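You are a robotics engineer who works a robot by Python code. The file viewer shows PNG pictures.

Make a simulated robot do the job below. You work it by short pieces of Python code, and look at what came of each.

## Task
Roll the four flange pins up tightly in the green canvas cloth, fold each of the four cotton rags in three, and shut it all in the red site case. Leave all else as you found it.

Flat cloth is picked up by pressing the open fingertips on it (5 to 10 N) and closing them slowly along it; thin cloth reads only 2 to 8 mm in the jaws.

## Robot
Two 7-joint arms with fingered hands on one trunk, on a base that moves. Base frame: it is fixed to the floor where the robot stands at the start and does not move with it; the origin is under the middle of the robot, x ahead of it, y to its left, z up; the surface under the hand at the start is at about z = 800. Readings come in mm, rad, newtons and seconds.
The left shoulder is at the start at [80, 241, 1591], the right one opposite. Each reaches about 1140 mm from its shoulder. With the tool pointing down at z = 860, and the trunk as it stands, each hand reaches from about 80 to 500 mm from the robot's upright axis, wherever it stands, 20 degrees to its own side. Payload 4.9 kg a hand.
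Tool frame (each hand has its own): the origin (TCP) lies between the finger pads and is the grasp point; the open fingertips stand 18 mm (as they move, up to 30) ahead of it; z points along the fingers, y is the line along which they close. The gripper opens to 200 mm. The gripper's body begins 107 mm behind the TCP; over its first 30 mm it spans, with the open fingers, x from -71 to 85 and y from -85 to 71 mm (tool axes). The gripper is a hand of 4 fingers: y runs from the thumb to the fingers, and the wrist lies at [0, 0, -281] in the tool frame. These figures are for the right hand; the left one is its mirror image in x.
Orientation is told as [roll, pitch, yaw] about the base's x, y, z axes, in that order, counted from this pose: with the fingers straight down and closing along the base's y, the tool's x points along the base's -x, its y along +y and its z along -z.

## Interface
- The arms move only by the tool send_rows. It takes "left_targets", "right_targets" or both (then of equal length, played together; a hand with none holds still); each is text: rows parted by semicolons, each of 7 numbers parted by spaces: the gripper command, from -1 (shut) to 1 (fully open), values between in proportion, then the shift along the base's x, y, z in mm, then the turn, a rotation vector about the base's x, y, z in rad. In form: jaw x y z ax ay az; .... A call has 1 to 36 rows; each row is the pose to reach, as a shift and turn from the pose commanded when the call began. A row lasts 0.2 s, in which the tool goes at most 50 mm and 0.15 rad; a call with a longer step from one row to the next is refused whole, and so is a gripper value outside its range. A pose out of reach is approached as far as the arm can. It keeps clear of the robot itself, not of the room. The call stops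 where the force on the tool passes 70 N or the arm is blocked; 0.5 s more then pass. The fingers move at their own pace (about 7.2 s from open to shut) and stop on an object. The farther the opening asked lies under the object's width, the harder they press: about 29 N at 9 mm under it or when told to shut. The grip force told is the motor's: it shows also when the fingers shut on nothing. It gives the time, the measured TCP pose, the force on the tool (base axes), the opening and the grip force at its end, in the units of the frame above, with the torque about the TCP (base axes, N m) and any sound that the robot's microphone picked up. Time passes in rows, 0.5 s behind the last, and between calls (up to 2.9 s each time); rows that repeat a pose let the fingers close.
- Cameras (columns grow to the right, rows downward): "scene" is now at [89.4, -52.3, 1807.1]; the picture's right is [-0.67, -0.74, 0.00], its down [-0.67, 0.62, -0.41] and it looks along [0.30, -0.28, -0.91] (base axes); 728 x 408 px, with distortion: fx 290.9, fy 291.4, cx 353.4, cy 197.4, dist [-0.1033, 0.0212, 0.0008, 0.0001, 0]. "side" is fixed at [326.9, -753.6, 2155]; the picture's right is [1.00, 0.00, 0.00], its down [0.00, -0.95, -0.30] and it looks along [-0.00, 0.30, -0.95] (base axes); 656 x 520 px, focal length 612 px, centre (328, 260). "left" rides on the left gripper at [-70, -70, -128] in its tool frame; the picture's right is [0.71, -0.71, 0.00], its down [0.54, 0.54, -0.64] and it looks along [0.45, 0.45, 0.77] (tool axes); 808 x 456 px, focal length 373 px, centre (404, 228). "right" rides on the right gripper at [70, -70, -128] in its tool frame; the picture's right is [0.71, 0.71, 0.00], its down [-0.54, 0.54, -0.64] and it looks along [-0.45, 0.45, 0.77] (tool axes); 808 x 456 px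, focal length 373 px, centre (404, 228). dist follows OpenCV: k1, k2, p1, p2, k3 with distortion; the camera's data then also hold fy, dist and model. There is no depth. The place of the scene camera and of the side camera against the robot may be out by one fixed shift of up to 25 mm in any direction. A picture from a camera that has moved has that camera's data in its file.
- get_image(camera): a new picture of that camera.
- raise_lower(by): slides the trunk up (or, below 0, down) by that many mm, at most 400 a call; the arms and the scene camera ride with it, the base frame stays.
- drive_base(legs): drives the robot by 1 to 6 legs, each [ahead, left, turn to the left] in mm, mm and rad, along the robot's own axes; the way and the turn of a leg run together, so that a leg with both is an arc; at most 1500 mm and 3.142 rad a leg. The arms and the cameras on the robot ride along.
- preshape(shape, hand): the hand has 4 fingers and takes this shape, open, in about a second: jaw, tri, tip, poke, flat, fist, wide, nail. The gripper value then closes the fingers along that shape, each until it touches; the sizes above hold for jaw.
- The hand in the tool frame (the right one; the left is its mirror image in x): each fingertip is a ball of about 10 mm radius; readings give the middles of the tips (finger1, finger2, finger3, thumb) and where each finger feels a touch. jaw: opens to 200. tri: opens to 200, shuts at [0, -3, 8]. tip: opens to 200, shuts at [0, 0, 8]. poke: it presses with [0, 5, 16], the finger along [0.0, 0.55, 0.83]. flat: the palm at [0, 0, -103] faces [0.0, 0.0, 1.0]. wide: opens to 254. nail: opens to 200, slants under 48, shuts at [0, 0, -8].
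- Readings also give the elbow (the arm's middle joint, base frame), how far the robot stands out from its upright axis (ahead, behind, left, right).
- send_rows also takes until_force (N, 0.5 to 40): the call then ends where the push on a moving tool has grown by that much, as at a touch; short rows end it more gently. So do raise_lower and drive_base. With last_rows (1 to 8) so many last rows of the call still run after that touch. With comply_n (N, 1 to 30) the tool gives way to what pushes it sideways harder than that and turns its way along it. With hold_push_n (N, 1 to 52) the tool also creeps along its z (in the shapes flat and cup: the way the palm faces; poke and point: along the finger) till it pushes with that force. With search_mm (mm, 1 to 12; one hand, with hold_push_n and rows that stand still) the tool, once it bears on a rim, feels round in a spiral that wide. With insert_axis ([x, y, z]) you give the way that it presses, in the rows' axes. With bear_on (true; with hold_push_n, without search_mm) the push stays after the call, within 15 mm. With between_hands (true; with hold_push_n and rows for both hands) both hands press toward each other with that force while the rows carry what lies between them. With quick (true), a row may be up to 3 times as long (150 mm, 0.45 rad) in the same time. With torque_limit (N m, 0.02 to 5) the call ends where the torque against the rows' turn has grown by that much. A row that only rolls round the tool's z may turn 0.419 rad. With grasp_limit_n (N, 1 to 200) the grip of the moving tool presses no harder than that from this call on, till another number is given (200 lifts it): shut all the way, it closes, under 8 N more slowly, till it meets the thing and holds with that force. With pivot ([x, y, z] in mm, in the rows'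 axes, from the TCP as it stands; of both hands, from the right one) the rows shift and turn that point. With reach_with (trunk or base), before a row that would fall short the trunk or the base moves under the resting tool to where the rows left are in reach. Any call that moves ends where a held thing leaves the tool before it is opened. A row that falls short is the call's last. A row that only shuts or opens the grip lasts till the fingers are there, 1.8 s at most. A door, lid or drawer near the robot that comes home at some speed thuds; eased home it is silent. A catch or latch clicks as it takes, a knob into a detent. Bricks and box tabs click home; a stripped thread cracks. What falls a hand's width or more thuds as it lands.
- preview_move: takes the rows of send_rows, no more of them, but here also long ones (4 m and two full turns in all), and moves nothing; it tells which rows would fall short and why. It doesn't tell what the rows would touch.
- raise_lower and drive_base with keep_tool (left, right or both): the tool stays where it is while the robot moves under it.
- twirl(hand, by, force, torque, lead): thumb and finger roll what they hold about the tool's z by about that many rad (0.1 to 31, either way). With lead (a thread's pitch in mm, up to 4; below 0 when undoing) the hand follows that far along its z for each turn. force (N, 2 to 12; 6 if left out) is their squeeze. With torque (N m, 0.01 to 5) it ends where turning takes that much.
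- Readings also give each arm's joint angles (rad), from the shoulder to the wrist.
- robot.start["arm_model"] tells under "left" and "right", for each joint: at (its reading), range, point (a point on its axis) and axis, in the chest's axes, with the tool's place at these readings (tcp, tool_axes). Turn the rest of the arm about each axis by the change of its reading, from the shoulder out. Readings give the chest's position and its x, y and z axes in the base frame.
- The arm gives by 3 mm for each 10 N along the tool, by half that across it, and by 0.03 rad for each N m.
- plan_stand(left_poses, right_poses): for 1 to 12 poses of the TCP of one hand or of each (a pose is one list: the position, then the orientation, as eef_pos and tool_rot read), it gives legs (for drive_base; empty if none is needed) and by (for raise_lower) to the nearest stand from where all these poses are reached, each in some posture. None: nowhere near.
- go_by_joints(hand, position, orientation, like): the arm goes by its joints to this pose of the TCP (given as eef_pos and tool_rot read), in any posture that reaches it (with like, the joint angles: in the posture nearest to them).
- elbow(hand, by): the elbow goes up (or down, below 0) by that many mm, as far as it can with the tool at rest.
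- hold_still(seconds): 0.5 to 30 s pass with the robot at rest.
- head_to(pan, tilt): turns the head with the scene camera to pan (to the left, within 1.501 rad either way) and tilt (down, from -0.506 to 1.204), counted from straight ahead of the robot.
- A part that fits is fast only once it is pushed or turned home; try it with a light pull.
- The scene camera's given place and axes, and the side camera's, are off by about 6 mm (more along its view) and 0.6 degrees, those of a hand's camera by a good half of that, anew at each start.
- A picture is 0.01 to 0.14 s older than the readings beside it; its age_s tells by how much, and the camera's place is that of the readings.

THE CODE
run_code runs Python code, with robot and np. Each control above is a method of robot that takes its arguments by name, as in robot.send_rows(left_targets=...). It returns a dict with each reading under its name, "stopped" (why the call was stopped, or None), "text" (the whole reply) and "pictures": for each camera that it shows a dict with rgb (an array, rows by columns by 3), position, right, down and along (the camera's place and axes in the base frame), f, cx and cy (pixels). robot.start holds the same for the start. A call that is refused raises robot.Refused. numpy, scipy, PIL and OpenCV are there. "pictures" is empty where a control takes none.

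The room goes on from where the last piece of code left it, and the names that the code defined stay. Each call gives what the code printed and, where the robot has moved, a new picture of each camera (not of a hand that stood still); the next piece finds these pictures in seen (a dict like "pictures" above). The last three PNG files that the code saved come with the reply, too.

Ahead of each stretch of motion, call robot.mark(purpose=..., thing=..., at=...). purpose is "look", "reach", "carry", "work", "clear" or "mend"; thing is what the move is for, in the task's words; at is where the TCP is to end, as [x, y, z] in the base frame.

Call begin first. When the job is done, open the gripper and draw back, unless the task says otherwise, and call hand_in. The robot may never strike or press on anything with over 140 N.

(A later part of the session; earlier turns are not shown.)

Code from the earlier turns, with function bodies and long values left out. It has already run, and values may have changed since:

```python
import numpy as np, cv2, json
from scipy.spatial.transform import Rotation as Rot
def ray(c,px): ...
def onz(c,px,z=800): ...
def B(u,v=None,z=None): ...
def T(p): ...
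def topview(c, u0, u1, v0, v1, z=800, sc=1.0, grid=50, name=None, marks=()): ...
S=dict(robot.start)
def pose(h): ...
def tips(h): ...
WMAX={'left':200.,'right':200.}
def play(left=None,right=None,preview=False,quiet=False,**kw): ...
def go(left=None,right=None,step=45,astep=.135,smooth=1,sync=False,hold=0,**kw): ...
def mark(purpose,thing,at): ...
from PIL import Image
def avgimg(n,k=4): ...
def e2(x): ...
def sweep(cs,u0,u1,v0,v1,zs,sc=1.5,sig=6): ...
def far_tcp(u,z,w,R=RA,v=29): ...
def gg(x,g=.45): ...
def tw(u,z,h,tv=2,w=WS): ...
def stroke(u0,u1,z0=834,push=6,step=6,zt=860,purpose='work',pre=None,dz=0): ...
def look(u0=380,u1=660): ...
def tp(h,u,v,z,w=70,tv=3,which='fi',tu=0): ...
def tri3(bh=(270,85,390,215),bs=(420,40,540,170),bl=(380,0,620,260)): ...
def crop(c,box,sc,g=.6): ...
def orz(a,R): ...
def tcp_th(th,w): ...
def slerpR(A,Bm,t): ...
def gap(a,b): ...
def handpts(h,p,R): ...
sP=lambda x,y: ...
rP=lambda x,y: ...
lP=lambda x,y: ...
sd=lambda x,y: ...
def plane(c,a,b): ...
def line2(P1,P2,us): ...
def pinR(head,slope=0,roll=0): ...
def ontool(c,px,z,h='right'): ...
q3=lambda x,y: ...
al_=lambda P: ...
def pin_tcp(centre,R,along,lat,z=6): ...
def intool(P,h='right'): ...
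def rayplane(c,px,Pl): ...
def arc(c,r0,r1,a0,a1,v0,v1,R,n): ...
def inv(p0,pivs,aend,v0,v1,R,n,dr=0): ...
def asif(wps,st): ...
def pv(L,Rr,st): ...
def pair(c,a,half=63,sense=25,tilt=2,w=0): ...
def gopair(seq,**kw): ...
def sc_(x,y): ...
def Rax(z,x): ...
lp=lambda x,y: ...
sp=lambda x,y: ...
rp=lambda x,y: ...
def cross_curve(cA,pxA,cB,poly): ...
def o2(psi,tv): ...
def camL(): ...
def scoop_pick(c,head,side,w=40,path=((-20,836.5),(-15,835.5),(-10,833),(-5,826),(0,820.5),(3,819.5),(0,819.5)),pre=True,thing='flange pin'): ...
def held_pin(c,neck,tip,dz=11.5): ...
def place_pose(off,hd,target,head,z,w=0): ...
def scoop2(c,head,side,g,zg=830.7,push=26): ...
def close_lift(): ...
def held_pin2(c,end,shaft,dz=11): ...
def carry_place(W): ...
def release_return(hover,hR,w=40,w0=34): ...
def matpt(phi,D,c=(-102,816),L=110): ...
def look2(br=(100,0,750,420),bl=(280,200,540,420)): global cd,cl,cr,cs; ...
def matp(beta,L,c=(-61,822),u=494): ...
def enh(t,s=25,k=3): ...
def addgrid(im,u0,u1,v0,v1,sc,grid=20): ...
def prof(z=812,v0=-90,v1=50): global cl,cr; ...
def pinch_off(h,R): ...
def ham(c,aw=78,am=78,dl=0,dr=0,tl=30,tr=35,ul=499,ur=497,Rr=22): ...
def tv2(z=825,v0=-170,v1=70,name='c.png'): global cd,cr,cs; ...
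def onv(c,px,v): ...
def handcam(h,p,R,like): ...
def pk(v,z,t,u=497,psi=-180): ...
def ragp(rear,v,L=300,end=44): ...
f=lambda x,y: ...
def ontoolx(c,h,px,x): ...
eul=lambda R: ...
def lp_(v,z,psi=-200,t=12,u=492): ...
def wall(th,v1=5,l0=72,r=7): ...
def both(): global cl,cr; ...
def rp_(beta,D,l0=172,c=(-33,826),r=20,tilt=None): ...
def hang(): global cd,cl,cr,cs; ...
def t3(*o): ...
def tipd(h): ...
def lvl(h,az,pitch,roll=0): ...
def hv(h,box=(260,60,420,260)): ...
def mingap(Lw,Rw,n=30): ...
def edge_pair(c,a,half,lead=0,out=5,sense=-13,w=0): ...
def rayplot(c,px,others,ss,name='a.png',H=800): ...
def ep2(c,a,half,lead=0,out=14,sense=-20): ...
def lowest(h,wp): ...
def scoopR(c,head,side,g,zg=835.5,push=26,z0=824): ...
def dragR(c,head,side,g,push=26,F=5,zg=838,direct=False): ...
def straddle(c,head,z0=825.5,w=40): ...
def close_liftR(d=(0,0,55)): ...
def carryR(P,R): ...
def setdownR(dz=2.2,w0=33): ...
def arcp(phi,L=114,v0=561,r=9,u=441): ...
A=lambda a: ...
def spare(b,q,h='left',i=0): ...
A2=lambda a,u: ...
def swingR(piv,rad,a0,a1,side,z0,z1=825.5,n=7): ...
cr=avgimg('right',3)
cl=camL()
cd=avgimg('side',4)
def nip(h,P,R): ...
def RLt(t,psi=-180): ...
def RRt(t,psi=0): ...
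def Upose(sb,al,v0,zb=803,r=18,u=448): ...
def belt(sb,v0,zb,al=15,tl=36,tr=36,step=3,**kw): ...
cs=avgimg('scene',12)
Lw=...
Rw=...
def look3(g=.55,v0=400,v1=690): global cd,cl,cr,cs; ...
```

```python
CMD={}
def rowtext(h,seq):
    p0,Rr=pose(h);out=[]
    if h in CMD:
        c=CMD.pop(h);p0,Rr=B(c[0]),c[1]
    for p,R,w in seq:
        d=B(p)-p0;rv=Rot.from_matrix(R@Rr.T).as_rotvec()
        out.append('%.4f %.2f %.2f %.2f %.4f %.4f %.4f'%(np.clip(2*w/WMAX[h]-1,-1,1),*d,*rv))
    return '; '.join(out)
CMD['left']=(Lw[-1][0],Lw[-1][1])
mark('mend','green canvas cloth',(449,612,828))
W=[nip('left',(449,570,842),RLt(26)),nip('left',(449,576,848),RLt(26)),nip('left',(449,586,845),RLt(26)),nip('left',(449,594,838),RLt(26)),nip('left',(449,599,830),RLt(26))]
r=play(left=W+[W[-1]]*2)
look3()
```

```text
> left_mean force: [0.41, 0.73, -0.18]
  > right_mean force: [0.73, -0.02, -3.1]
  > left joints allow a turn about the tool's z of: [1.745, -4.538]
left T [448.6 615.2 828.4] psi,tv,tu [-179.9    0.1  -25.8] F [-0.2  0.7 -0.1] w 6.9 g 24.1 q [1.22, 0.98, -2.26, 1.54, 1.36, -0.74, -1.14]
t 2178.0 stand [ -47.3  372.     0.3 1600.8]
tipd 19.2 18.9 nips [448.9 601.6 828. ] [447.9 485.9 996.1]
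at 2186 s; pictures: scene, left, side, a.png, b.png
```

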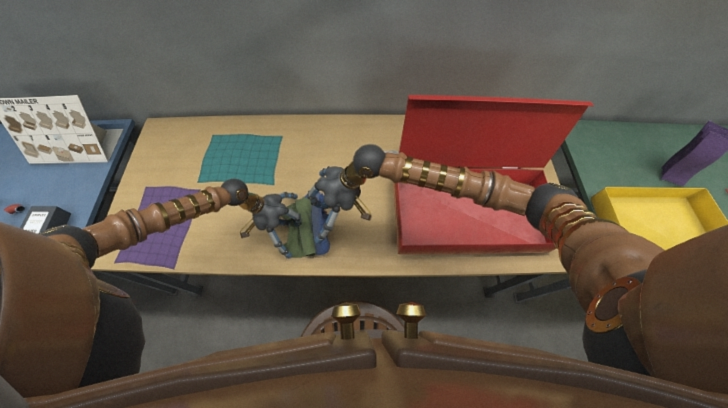

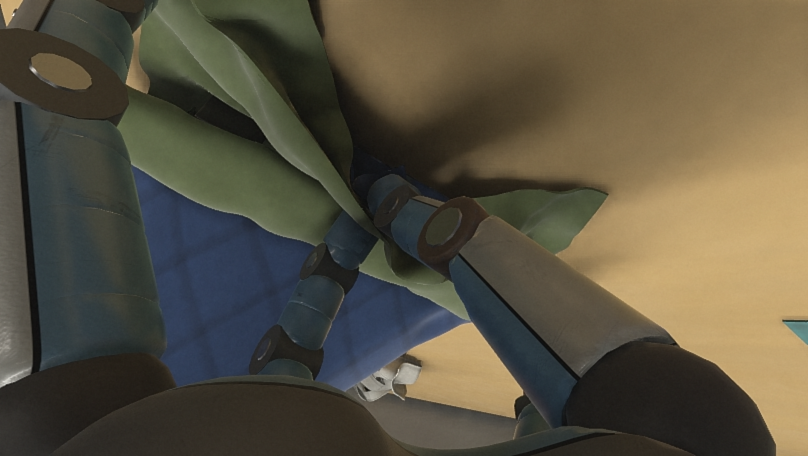

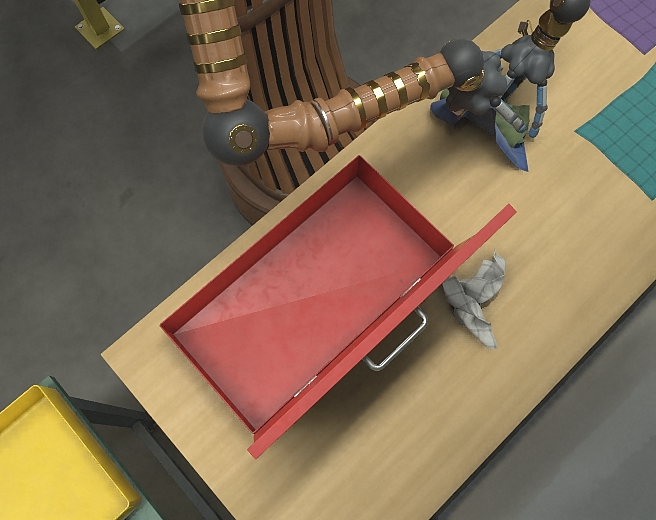

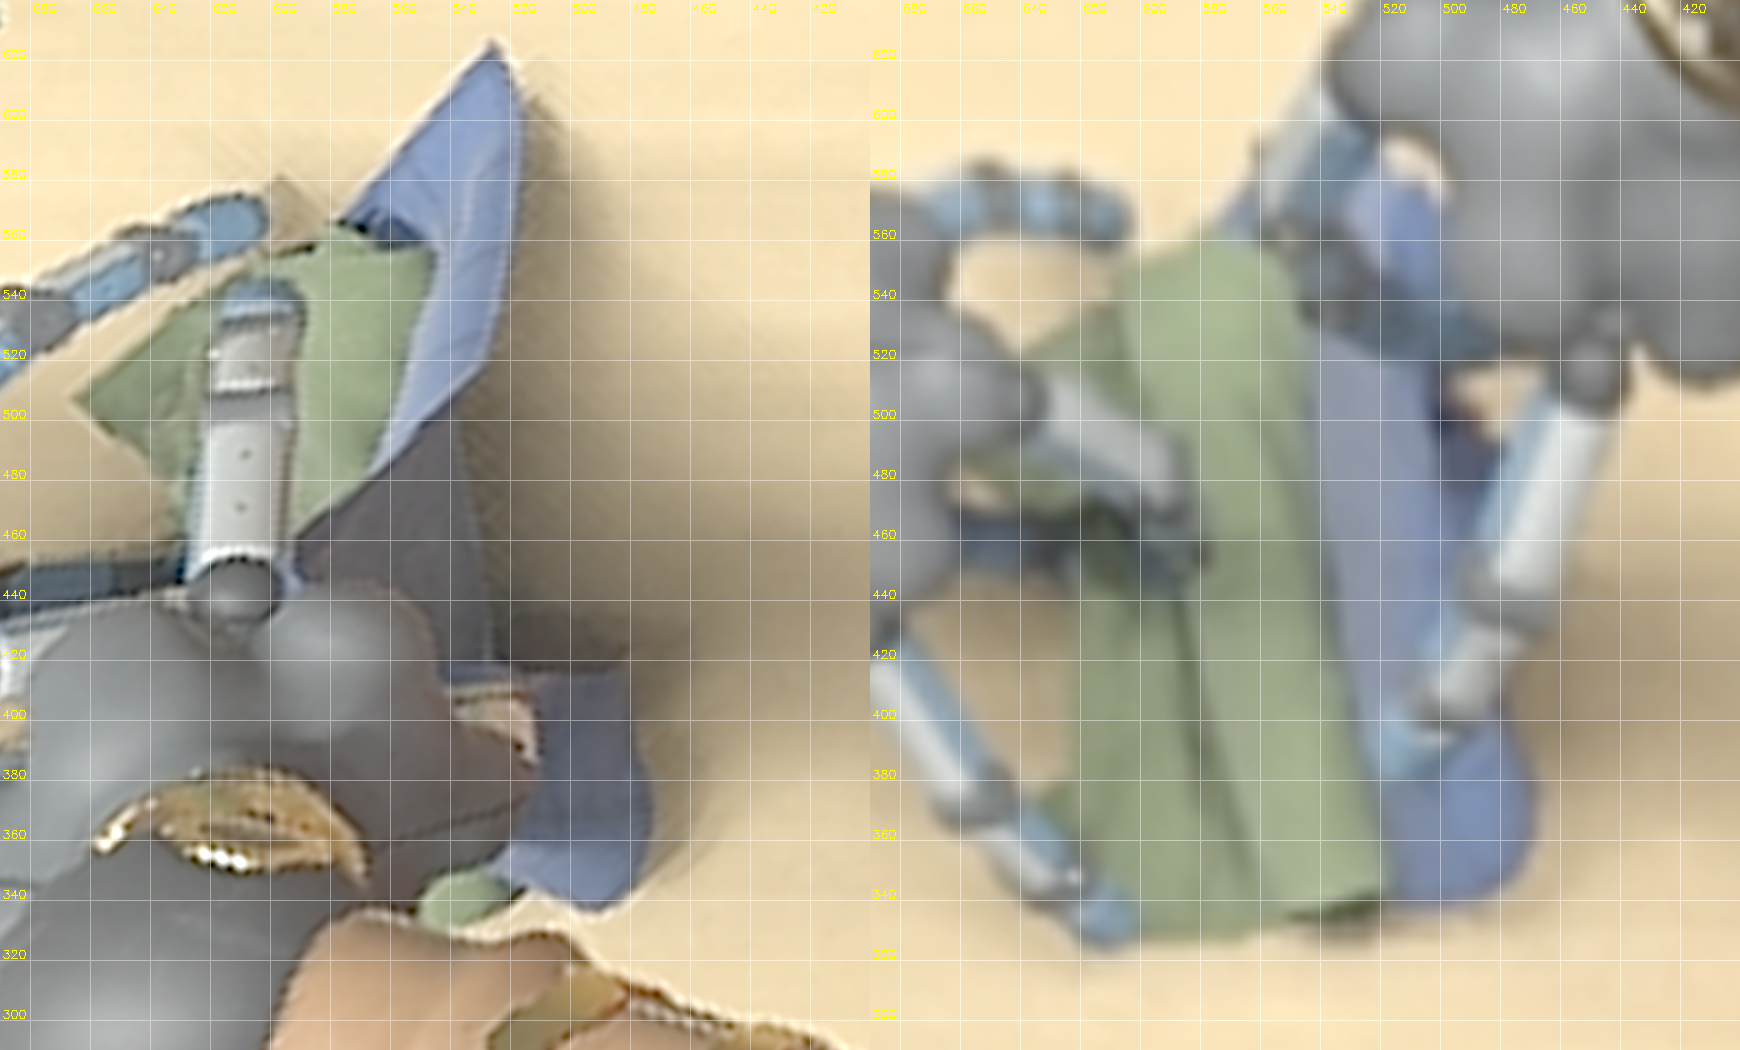

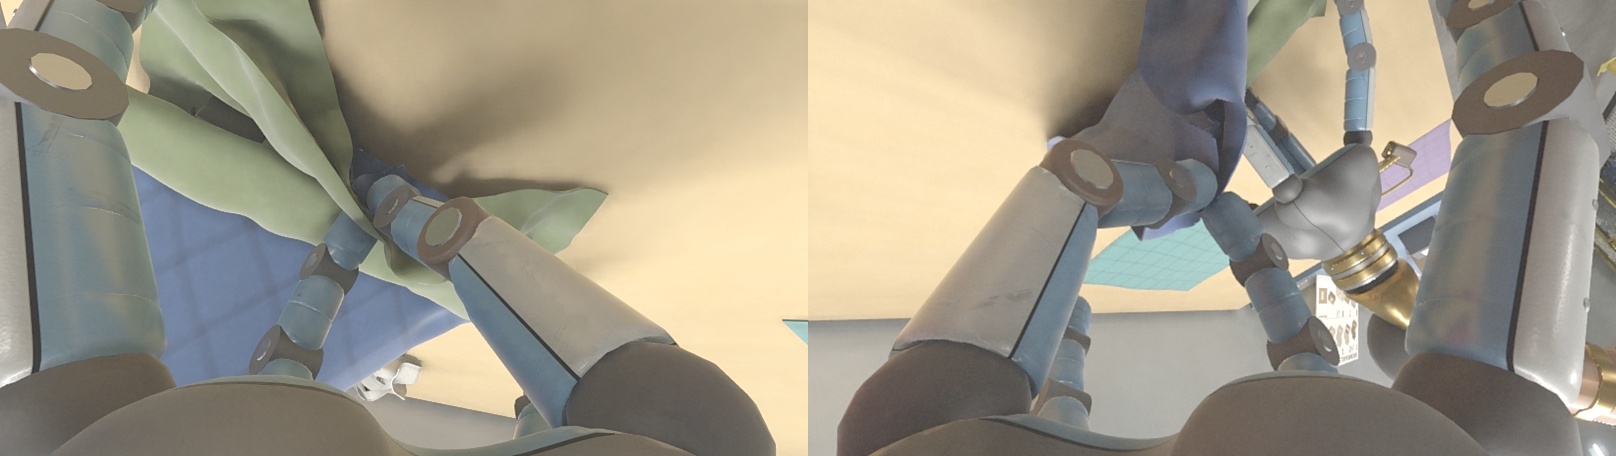

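```python
look3()
Image.fromarray(gg(cl['rgb'][0:340,100:650],.5)).resize((1650,1020),Image.BICUBIC).save('c.png')
print(tips('left'),tips('right'))
```

```text
tipd 19.2 18.9 nips [448.9 601.6 828. ] [447.9 485.9 996.1]
[[333.8 612.4 823.1]
 [449.2 592.9 832.1]
 [563.9 613.3 823. ]
 [448.6 610.3 823.9]] [[ 333.3  489.4  995.8]
 [ 447.1  493.1 1002.2]
 [ 564.1  489.   995.7]
 [ 448.6  478.8  989.9]]
at 2196 s; pictures: a.png, b.png, c.png
```

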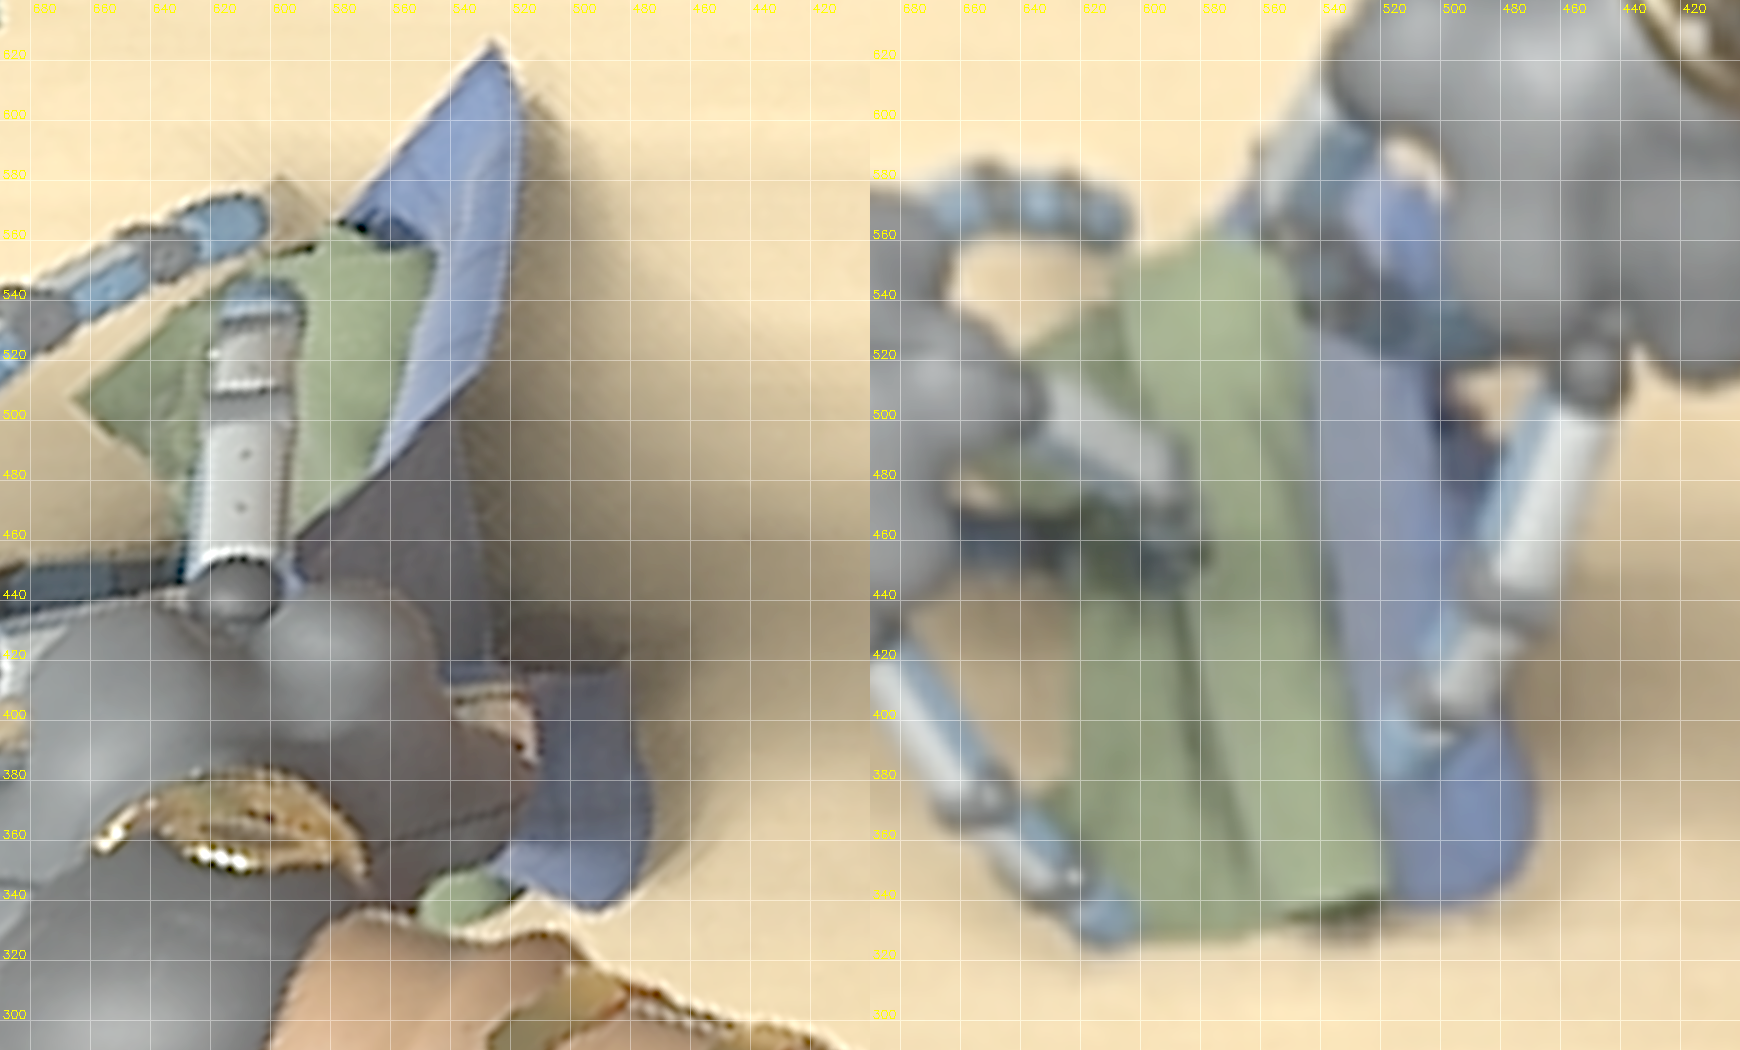

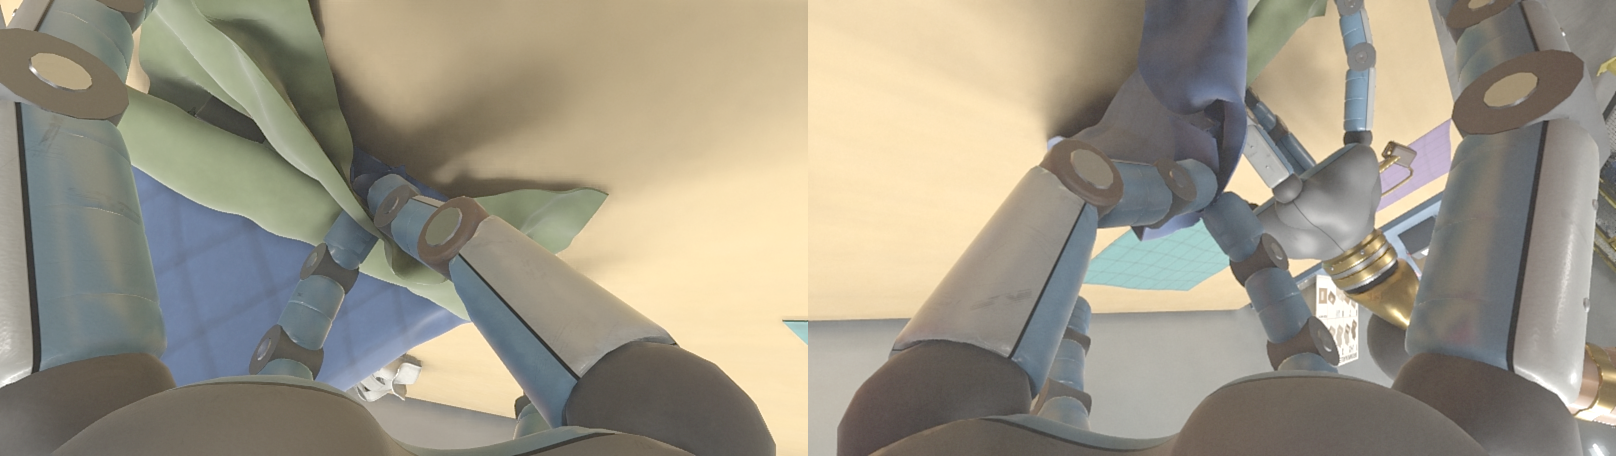

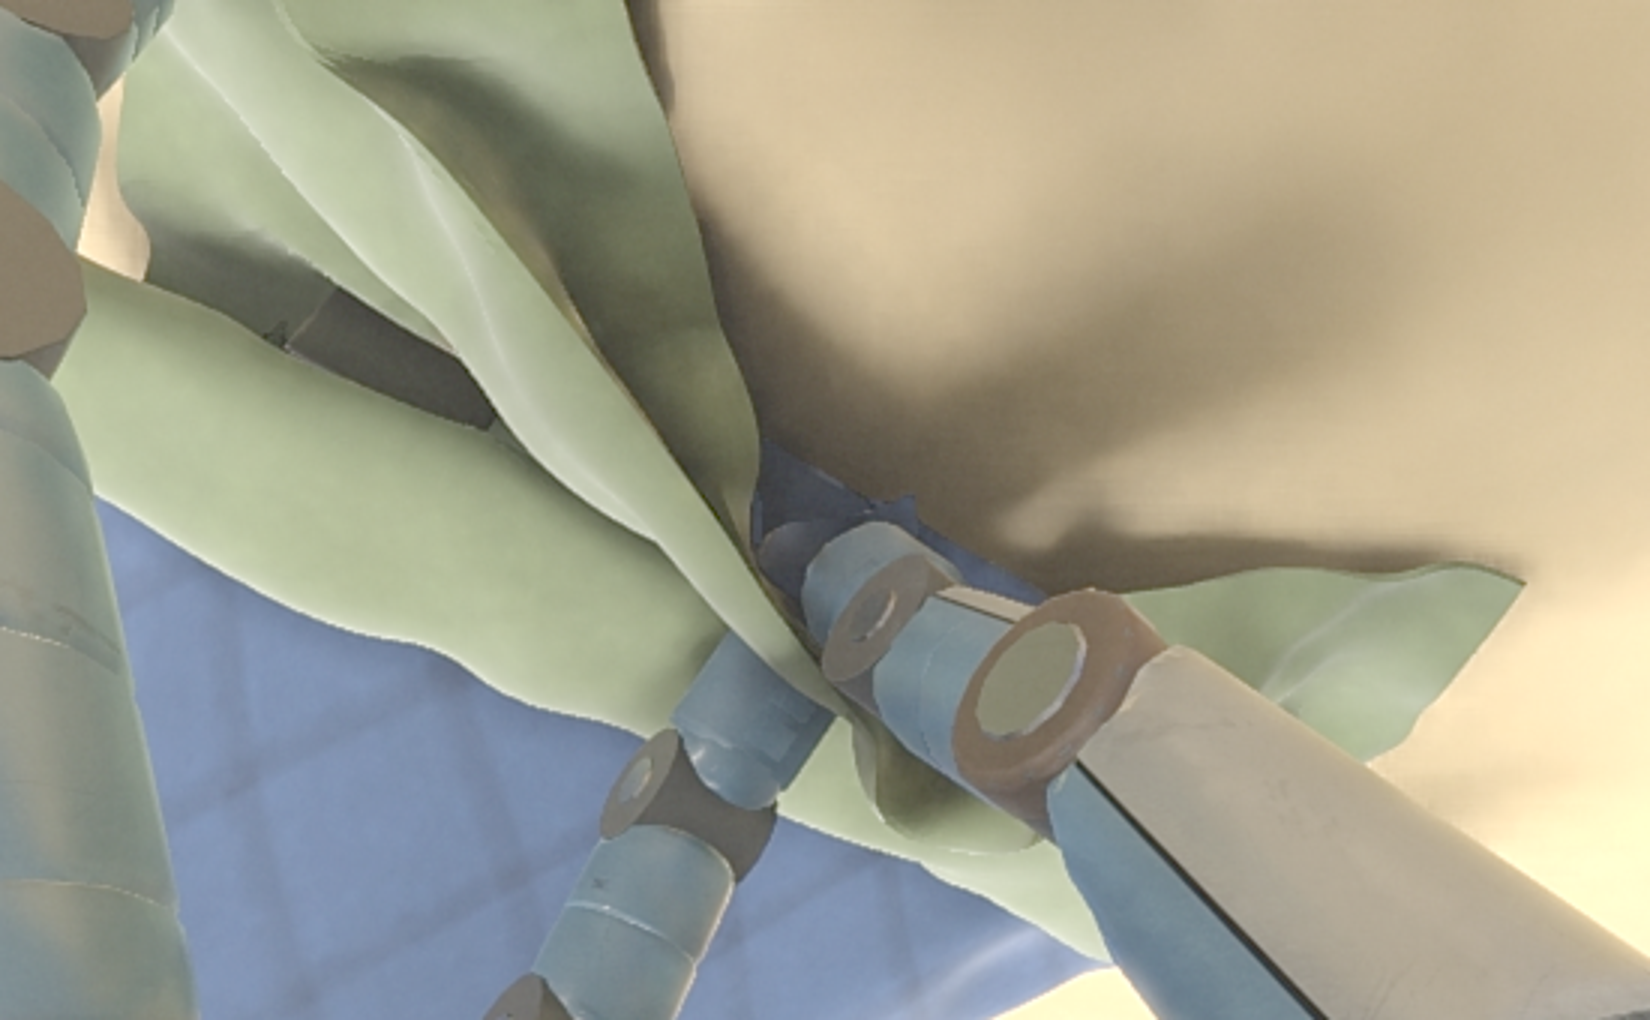

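```python
def onu(c,px,u):
    v=T(ray(c,px)+np.array(c['position']))-T(c['position']);o=T(c['position']);return o+v*(u-o[0])/v[0]
def onv(c,px,vv):
    v=T(ray(c,px)+np.array(c['position']))-T(c['position']);o=T(c['position']);return o+v*(vv-o[1])/v[1]
print(T(cl['position']))
for px in [(196.7,116.7),(211.7,96.7),(263.3,142.7),(250,117),(320,180),(133,166),(240,214),(330,246)]:
    print(px,[T(onz(cl,px,z)).round() for z in (803,812,822,835,845)])
Image.fromarray(gg(cl['rgb'][60:200,130:330],.3)).resize((1600,1120),Image.BICUBIC).save('c.png')
```

```text
[378.  732.6 913.2]
(196.7, 116.7) [array([362., 537., 803.]), array([364., 553., 812.]), array([365., 570., 822.]), array([367., 594., 835.]), array([368., 611., 845.])]
(211.7, 96.7) [array([364., 561., 803.]), array([365., 575., 812.]), array([366., 590., 822.]), array([368., 611., 835.]), array([369., 626., 845.])]
(263.3, 142.7) [array([394., 555., 803.]), array([393., 570., 812.]), array([391., 586., 822.]), array([389., 607., 835.]), array([388., 623., 845.])]
(250, 117) [array([382., 567., 803.]), array([381., 580., 812.]), array([381., 595., 822.]), array([381., 615., 835.]), array([380., 630., 845.])]
(320, 180) [array([429., 559., 803.]), array([424., 574., 812.]), array([420., 589., 822.]), array([414., 610., 835.]), array([409., 625., 845.])]
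(133, 166) [array([343., 424., 803.]), array([346., 449., 812.]), array([349., 477., 822.]), array([353., 513., 835.]), array([356., 541., 845.])]
(240, 214) [array([418., 454., 803.]), array([415., 477., 812.]), array([411., 502., 822.]), array([406., 535., 835.]), array([403., 560., 845.])]
(330, 246) [array([477., 495., 803.]), array([469., 515., 812.]), array([460., 536., 822.]), array([449., 564., 835.]), array([440., 586., 845.])]
at 2196 s; pictures: c.png
```

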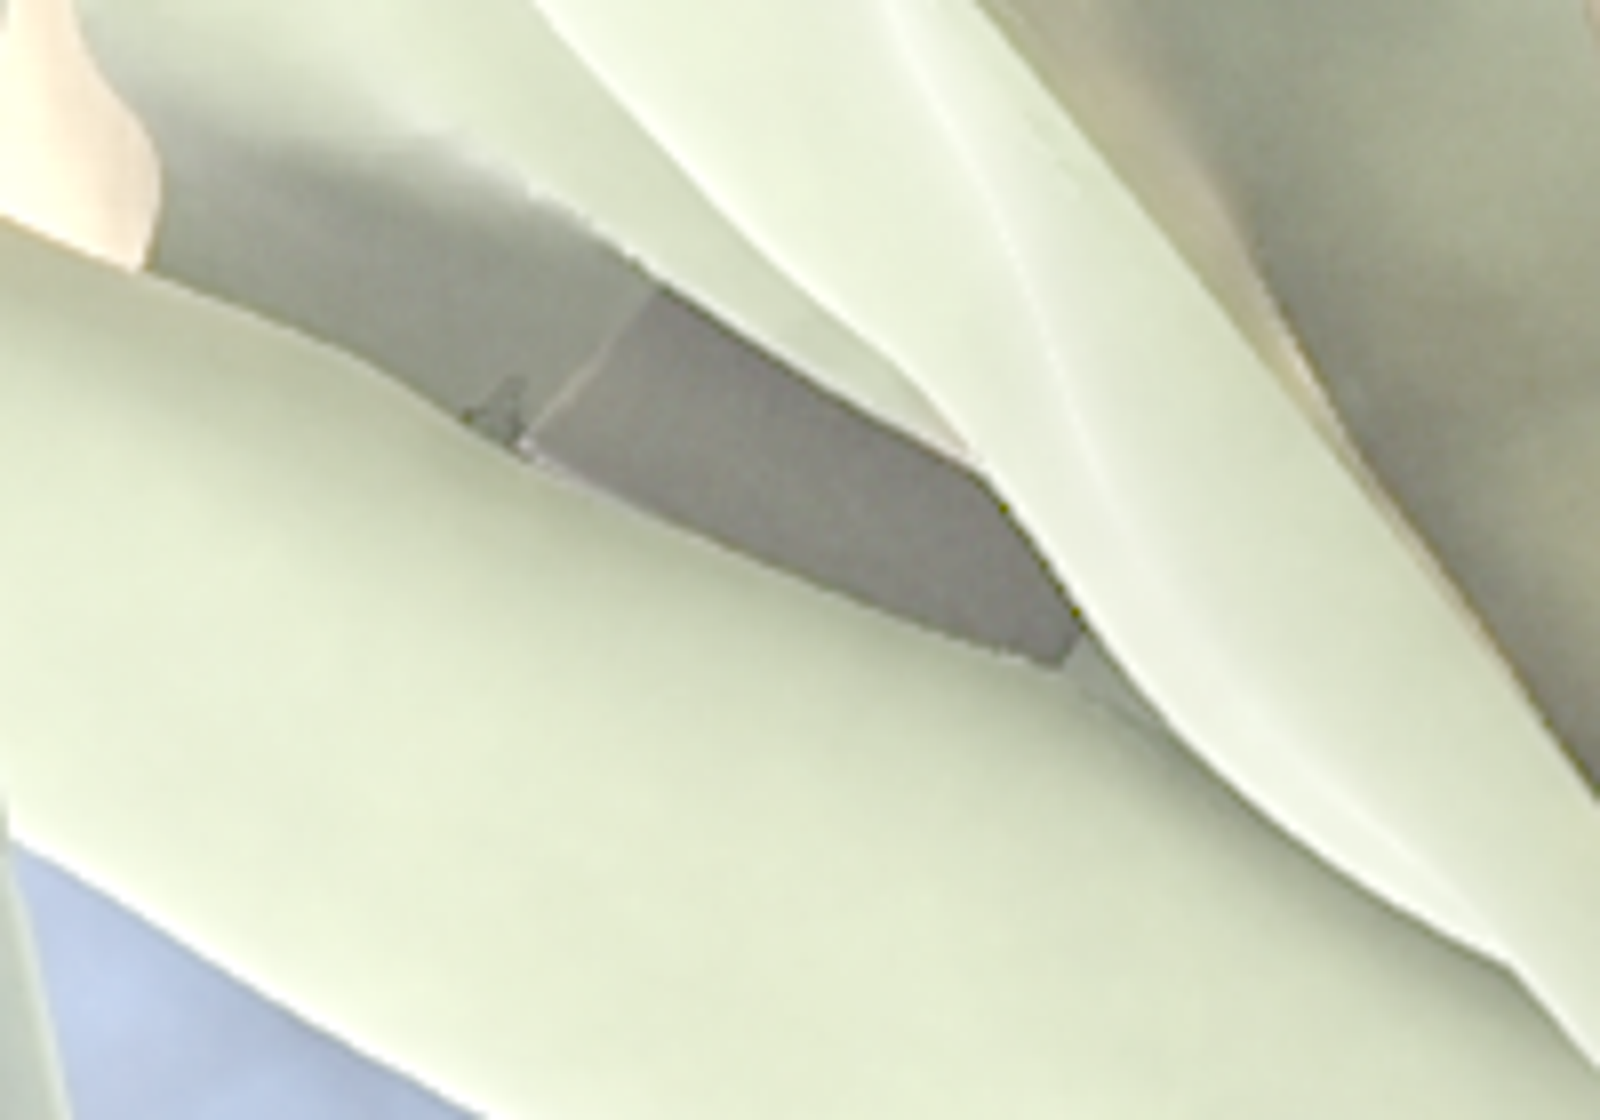

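```python
mark('work','green canvas cloth',(448,596,878))
Lw=[nip('left',(449,597,850),RLt(32)),nip('left',(448,588,866),RLt(38)),nip('left',(448,586,878),RLt(40))]
Rw=[nip('right',(448,496,997),RRt(30)),nip('right',(448,508,1001),RRt(30)),nip('right',(448,518,1012),RRt(30))]
print(min(mingap(Lw,Rw)))
r=go(left=Lw,right=Rw,sync=True,step=4,astep=.04,hold=3)
look3()
```

```text
(90, 150)
  > left_mean force: [0.39, 1.11, -5.21]
  > right_mean force: [0.15, 0.53, -4.62]
  > left joints allow a turn about the tool's z of: [1.396, -4.887]
  > right joints allow a turn about the tool's z of: [3.84, -4.363]
left T [447.7 598.7 873.6] psi,tv,tu [-179.8    0.4  -39.9] F [-0.5  1.  -5.3] w 6.3 g 23.9 q [1.34, 0.94, -2.19, 1.54, 1.67, -0.82, -1.49]
right T [ 448.7  518.  1015.4] psi,tv,tu [ 0.2  0.1 30. ] F [-0.1  0.6 -4.6] w 16.2 g 23.8 q [0.62, 0.81, -1.82, 1.84, 0.91, -1.08, -0.28]
t 2200.3 stand [ -47.3  372.     0.3 1599.9]
tipd 19.0 18.9 nips [447.9 585.3 875.9] [ 448.3  517.6 1011. ]
at 2201 s; pictures: scene, right, left, side, a.png, b.png
```

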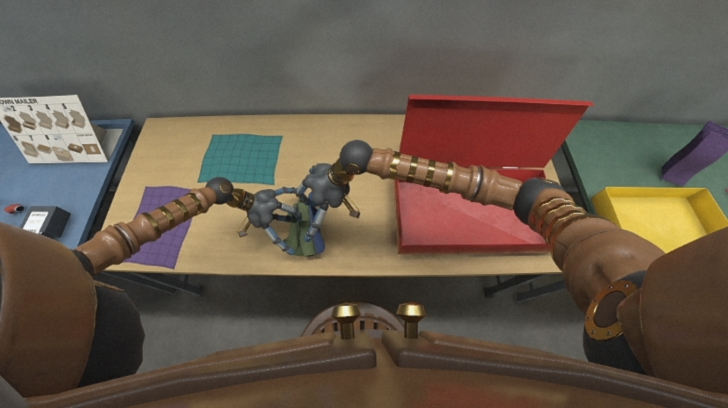

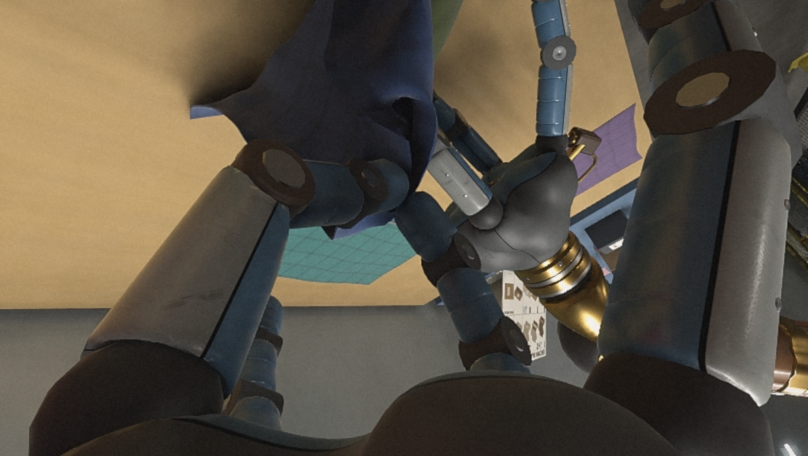

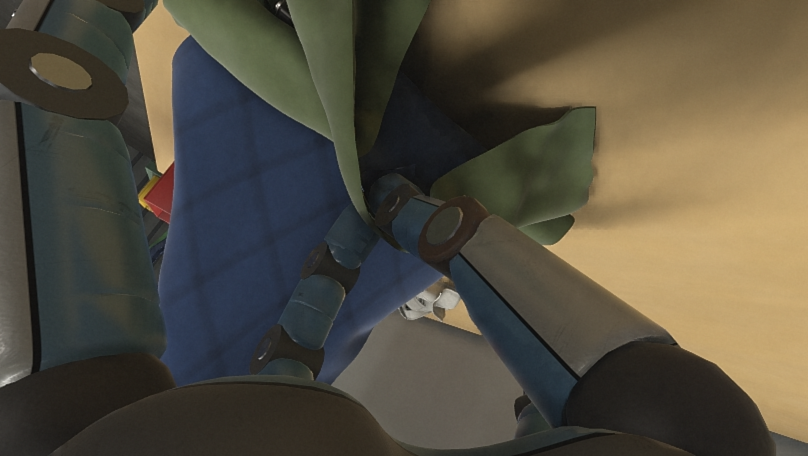

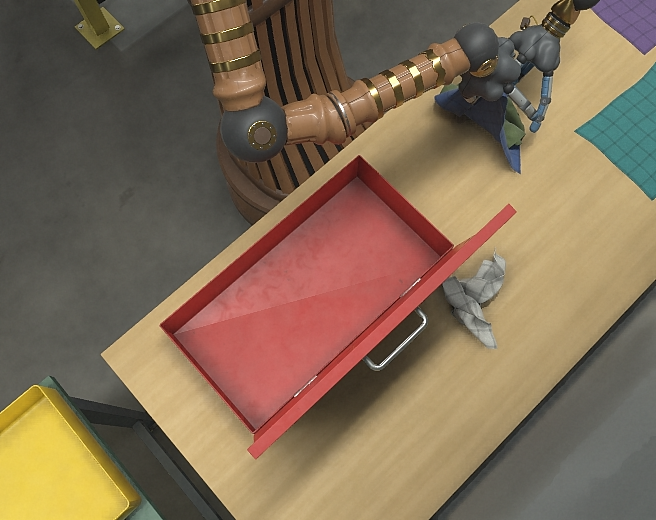

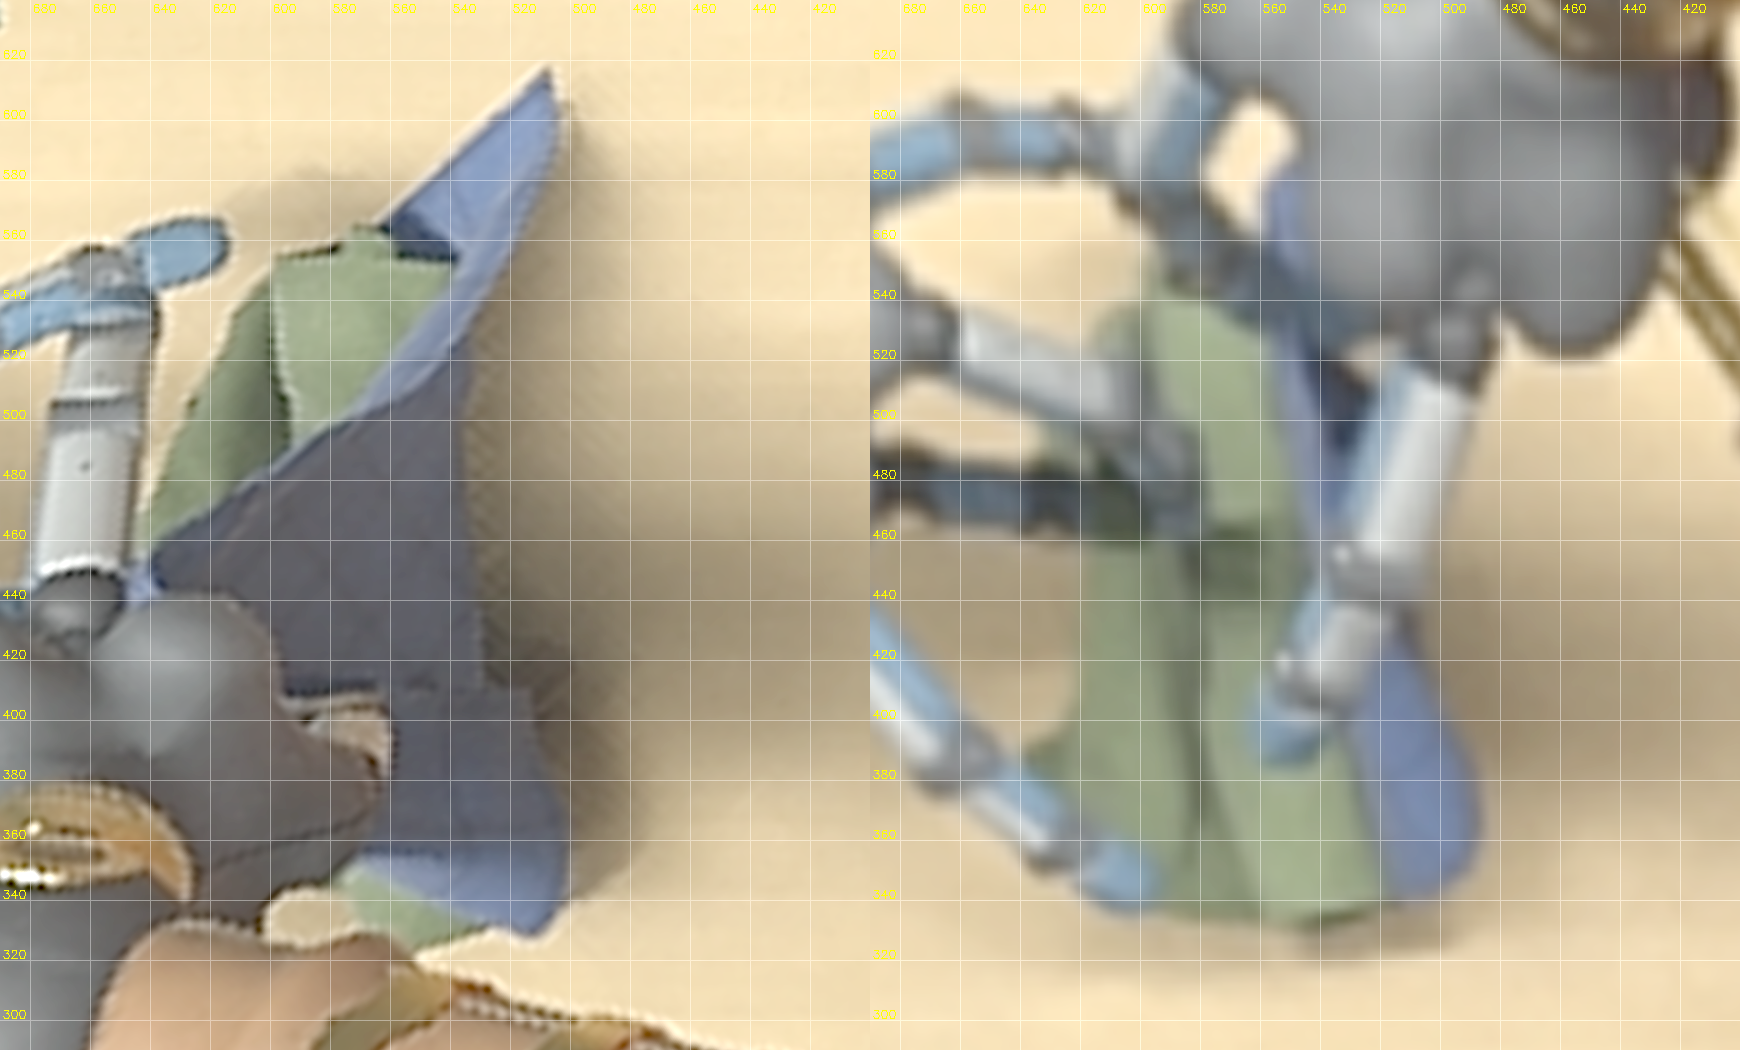

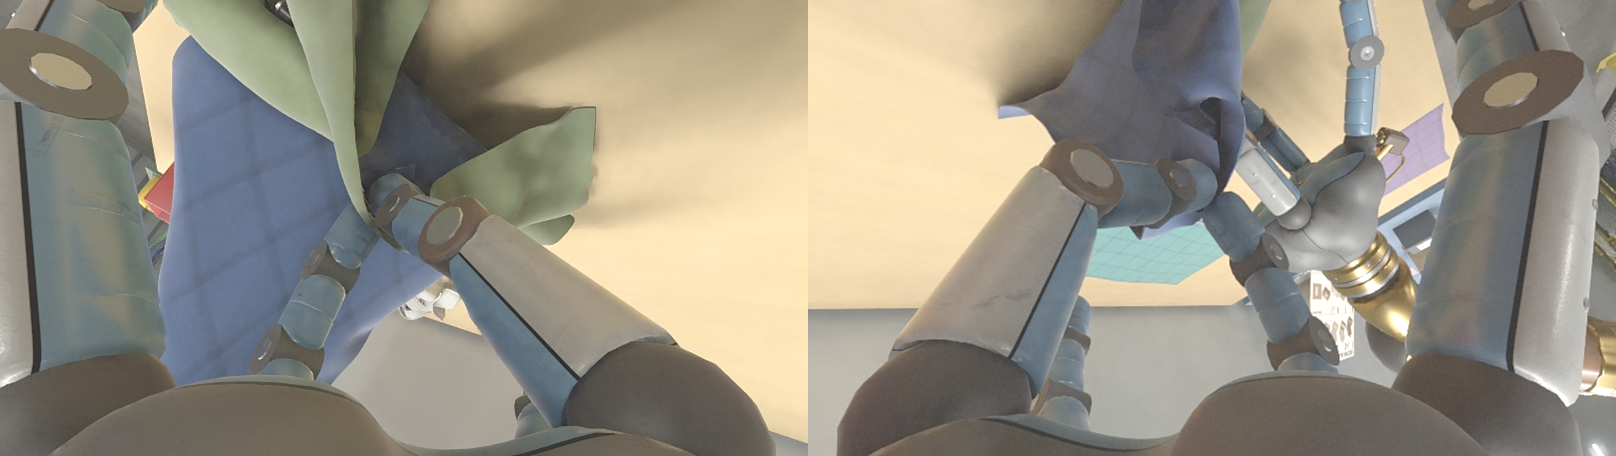

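```python
mark('work','green canvas cloth',(448,514,1041))
Lw=[nip('left',(448,590,857),RLt(42))]
Rw=[nip('right',(448,514,1037),RRt(28))]
r=go(left=Lw,right=Rw,sync=True,step=2.5,astep=.04,hold=3)
look3()
Image.fromarray(gg(cl['rgb'][0:340,100:650],.5)).resize((1650,1020),Image.BICUBIC).save('c.png')
```

```text
> left_mean force: [-0.56, 1.26, -1.85]
  > right_mean force: [0.06, 0.2, -5.06]
  > left joints allow a turn about the tool's z of: [1.396, -5.061]
  > right joints allow a turn about the tool's z of: [3.84, -4.189]
left T [448.2 603.7 854.9] psi,tv,tu [179.9  -0.1 -42. ] F [-1.3  0.5 -1.8] w 6.3 g 24.1 q [1.36, 0.89, -2.17, 1.45, 1.72, -0.85, -1.61]
right T [ 448.4  514.8 1041.2] psi,tv,tu [-0.   0.3 28.2] F [-0.1  0.1 -5. ] w 16.2 g 24.2 q [0.6, 0.84, -1.79, 1.89, 0.92, -1.15, -0.24]
t 2203.9 stand [ -47.3  372.     0.3 1599.9]
tipd 19.0 18.9 nips [448.5 590.4 857.7] [ 447.9  514.2 1036.8]
at 2206 s; pictures: scene, right, left, side, a.png, b.png, c.png
```

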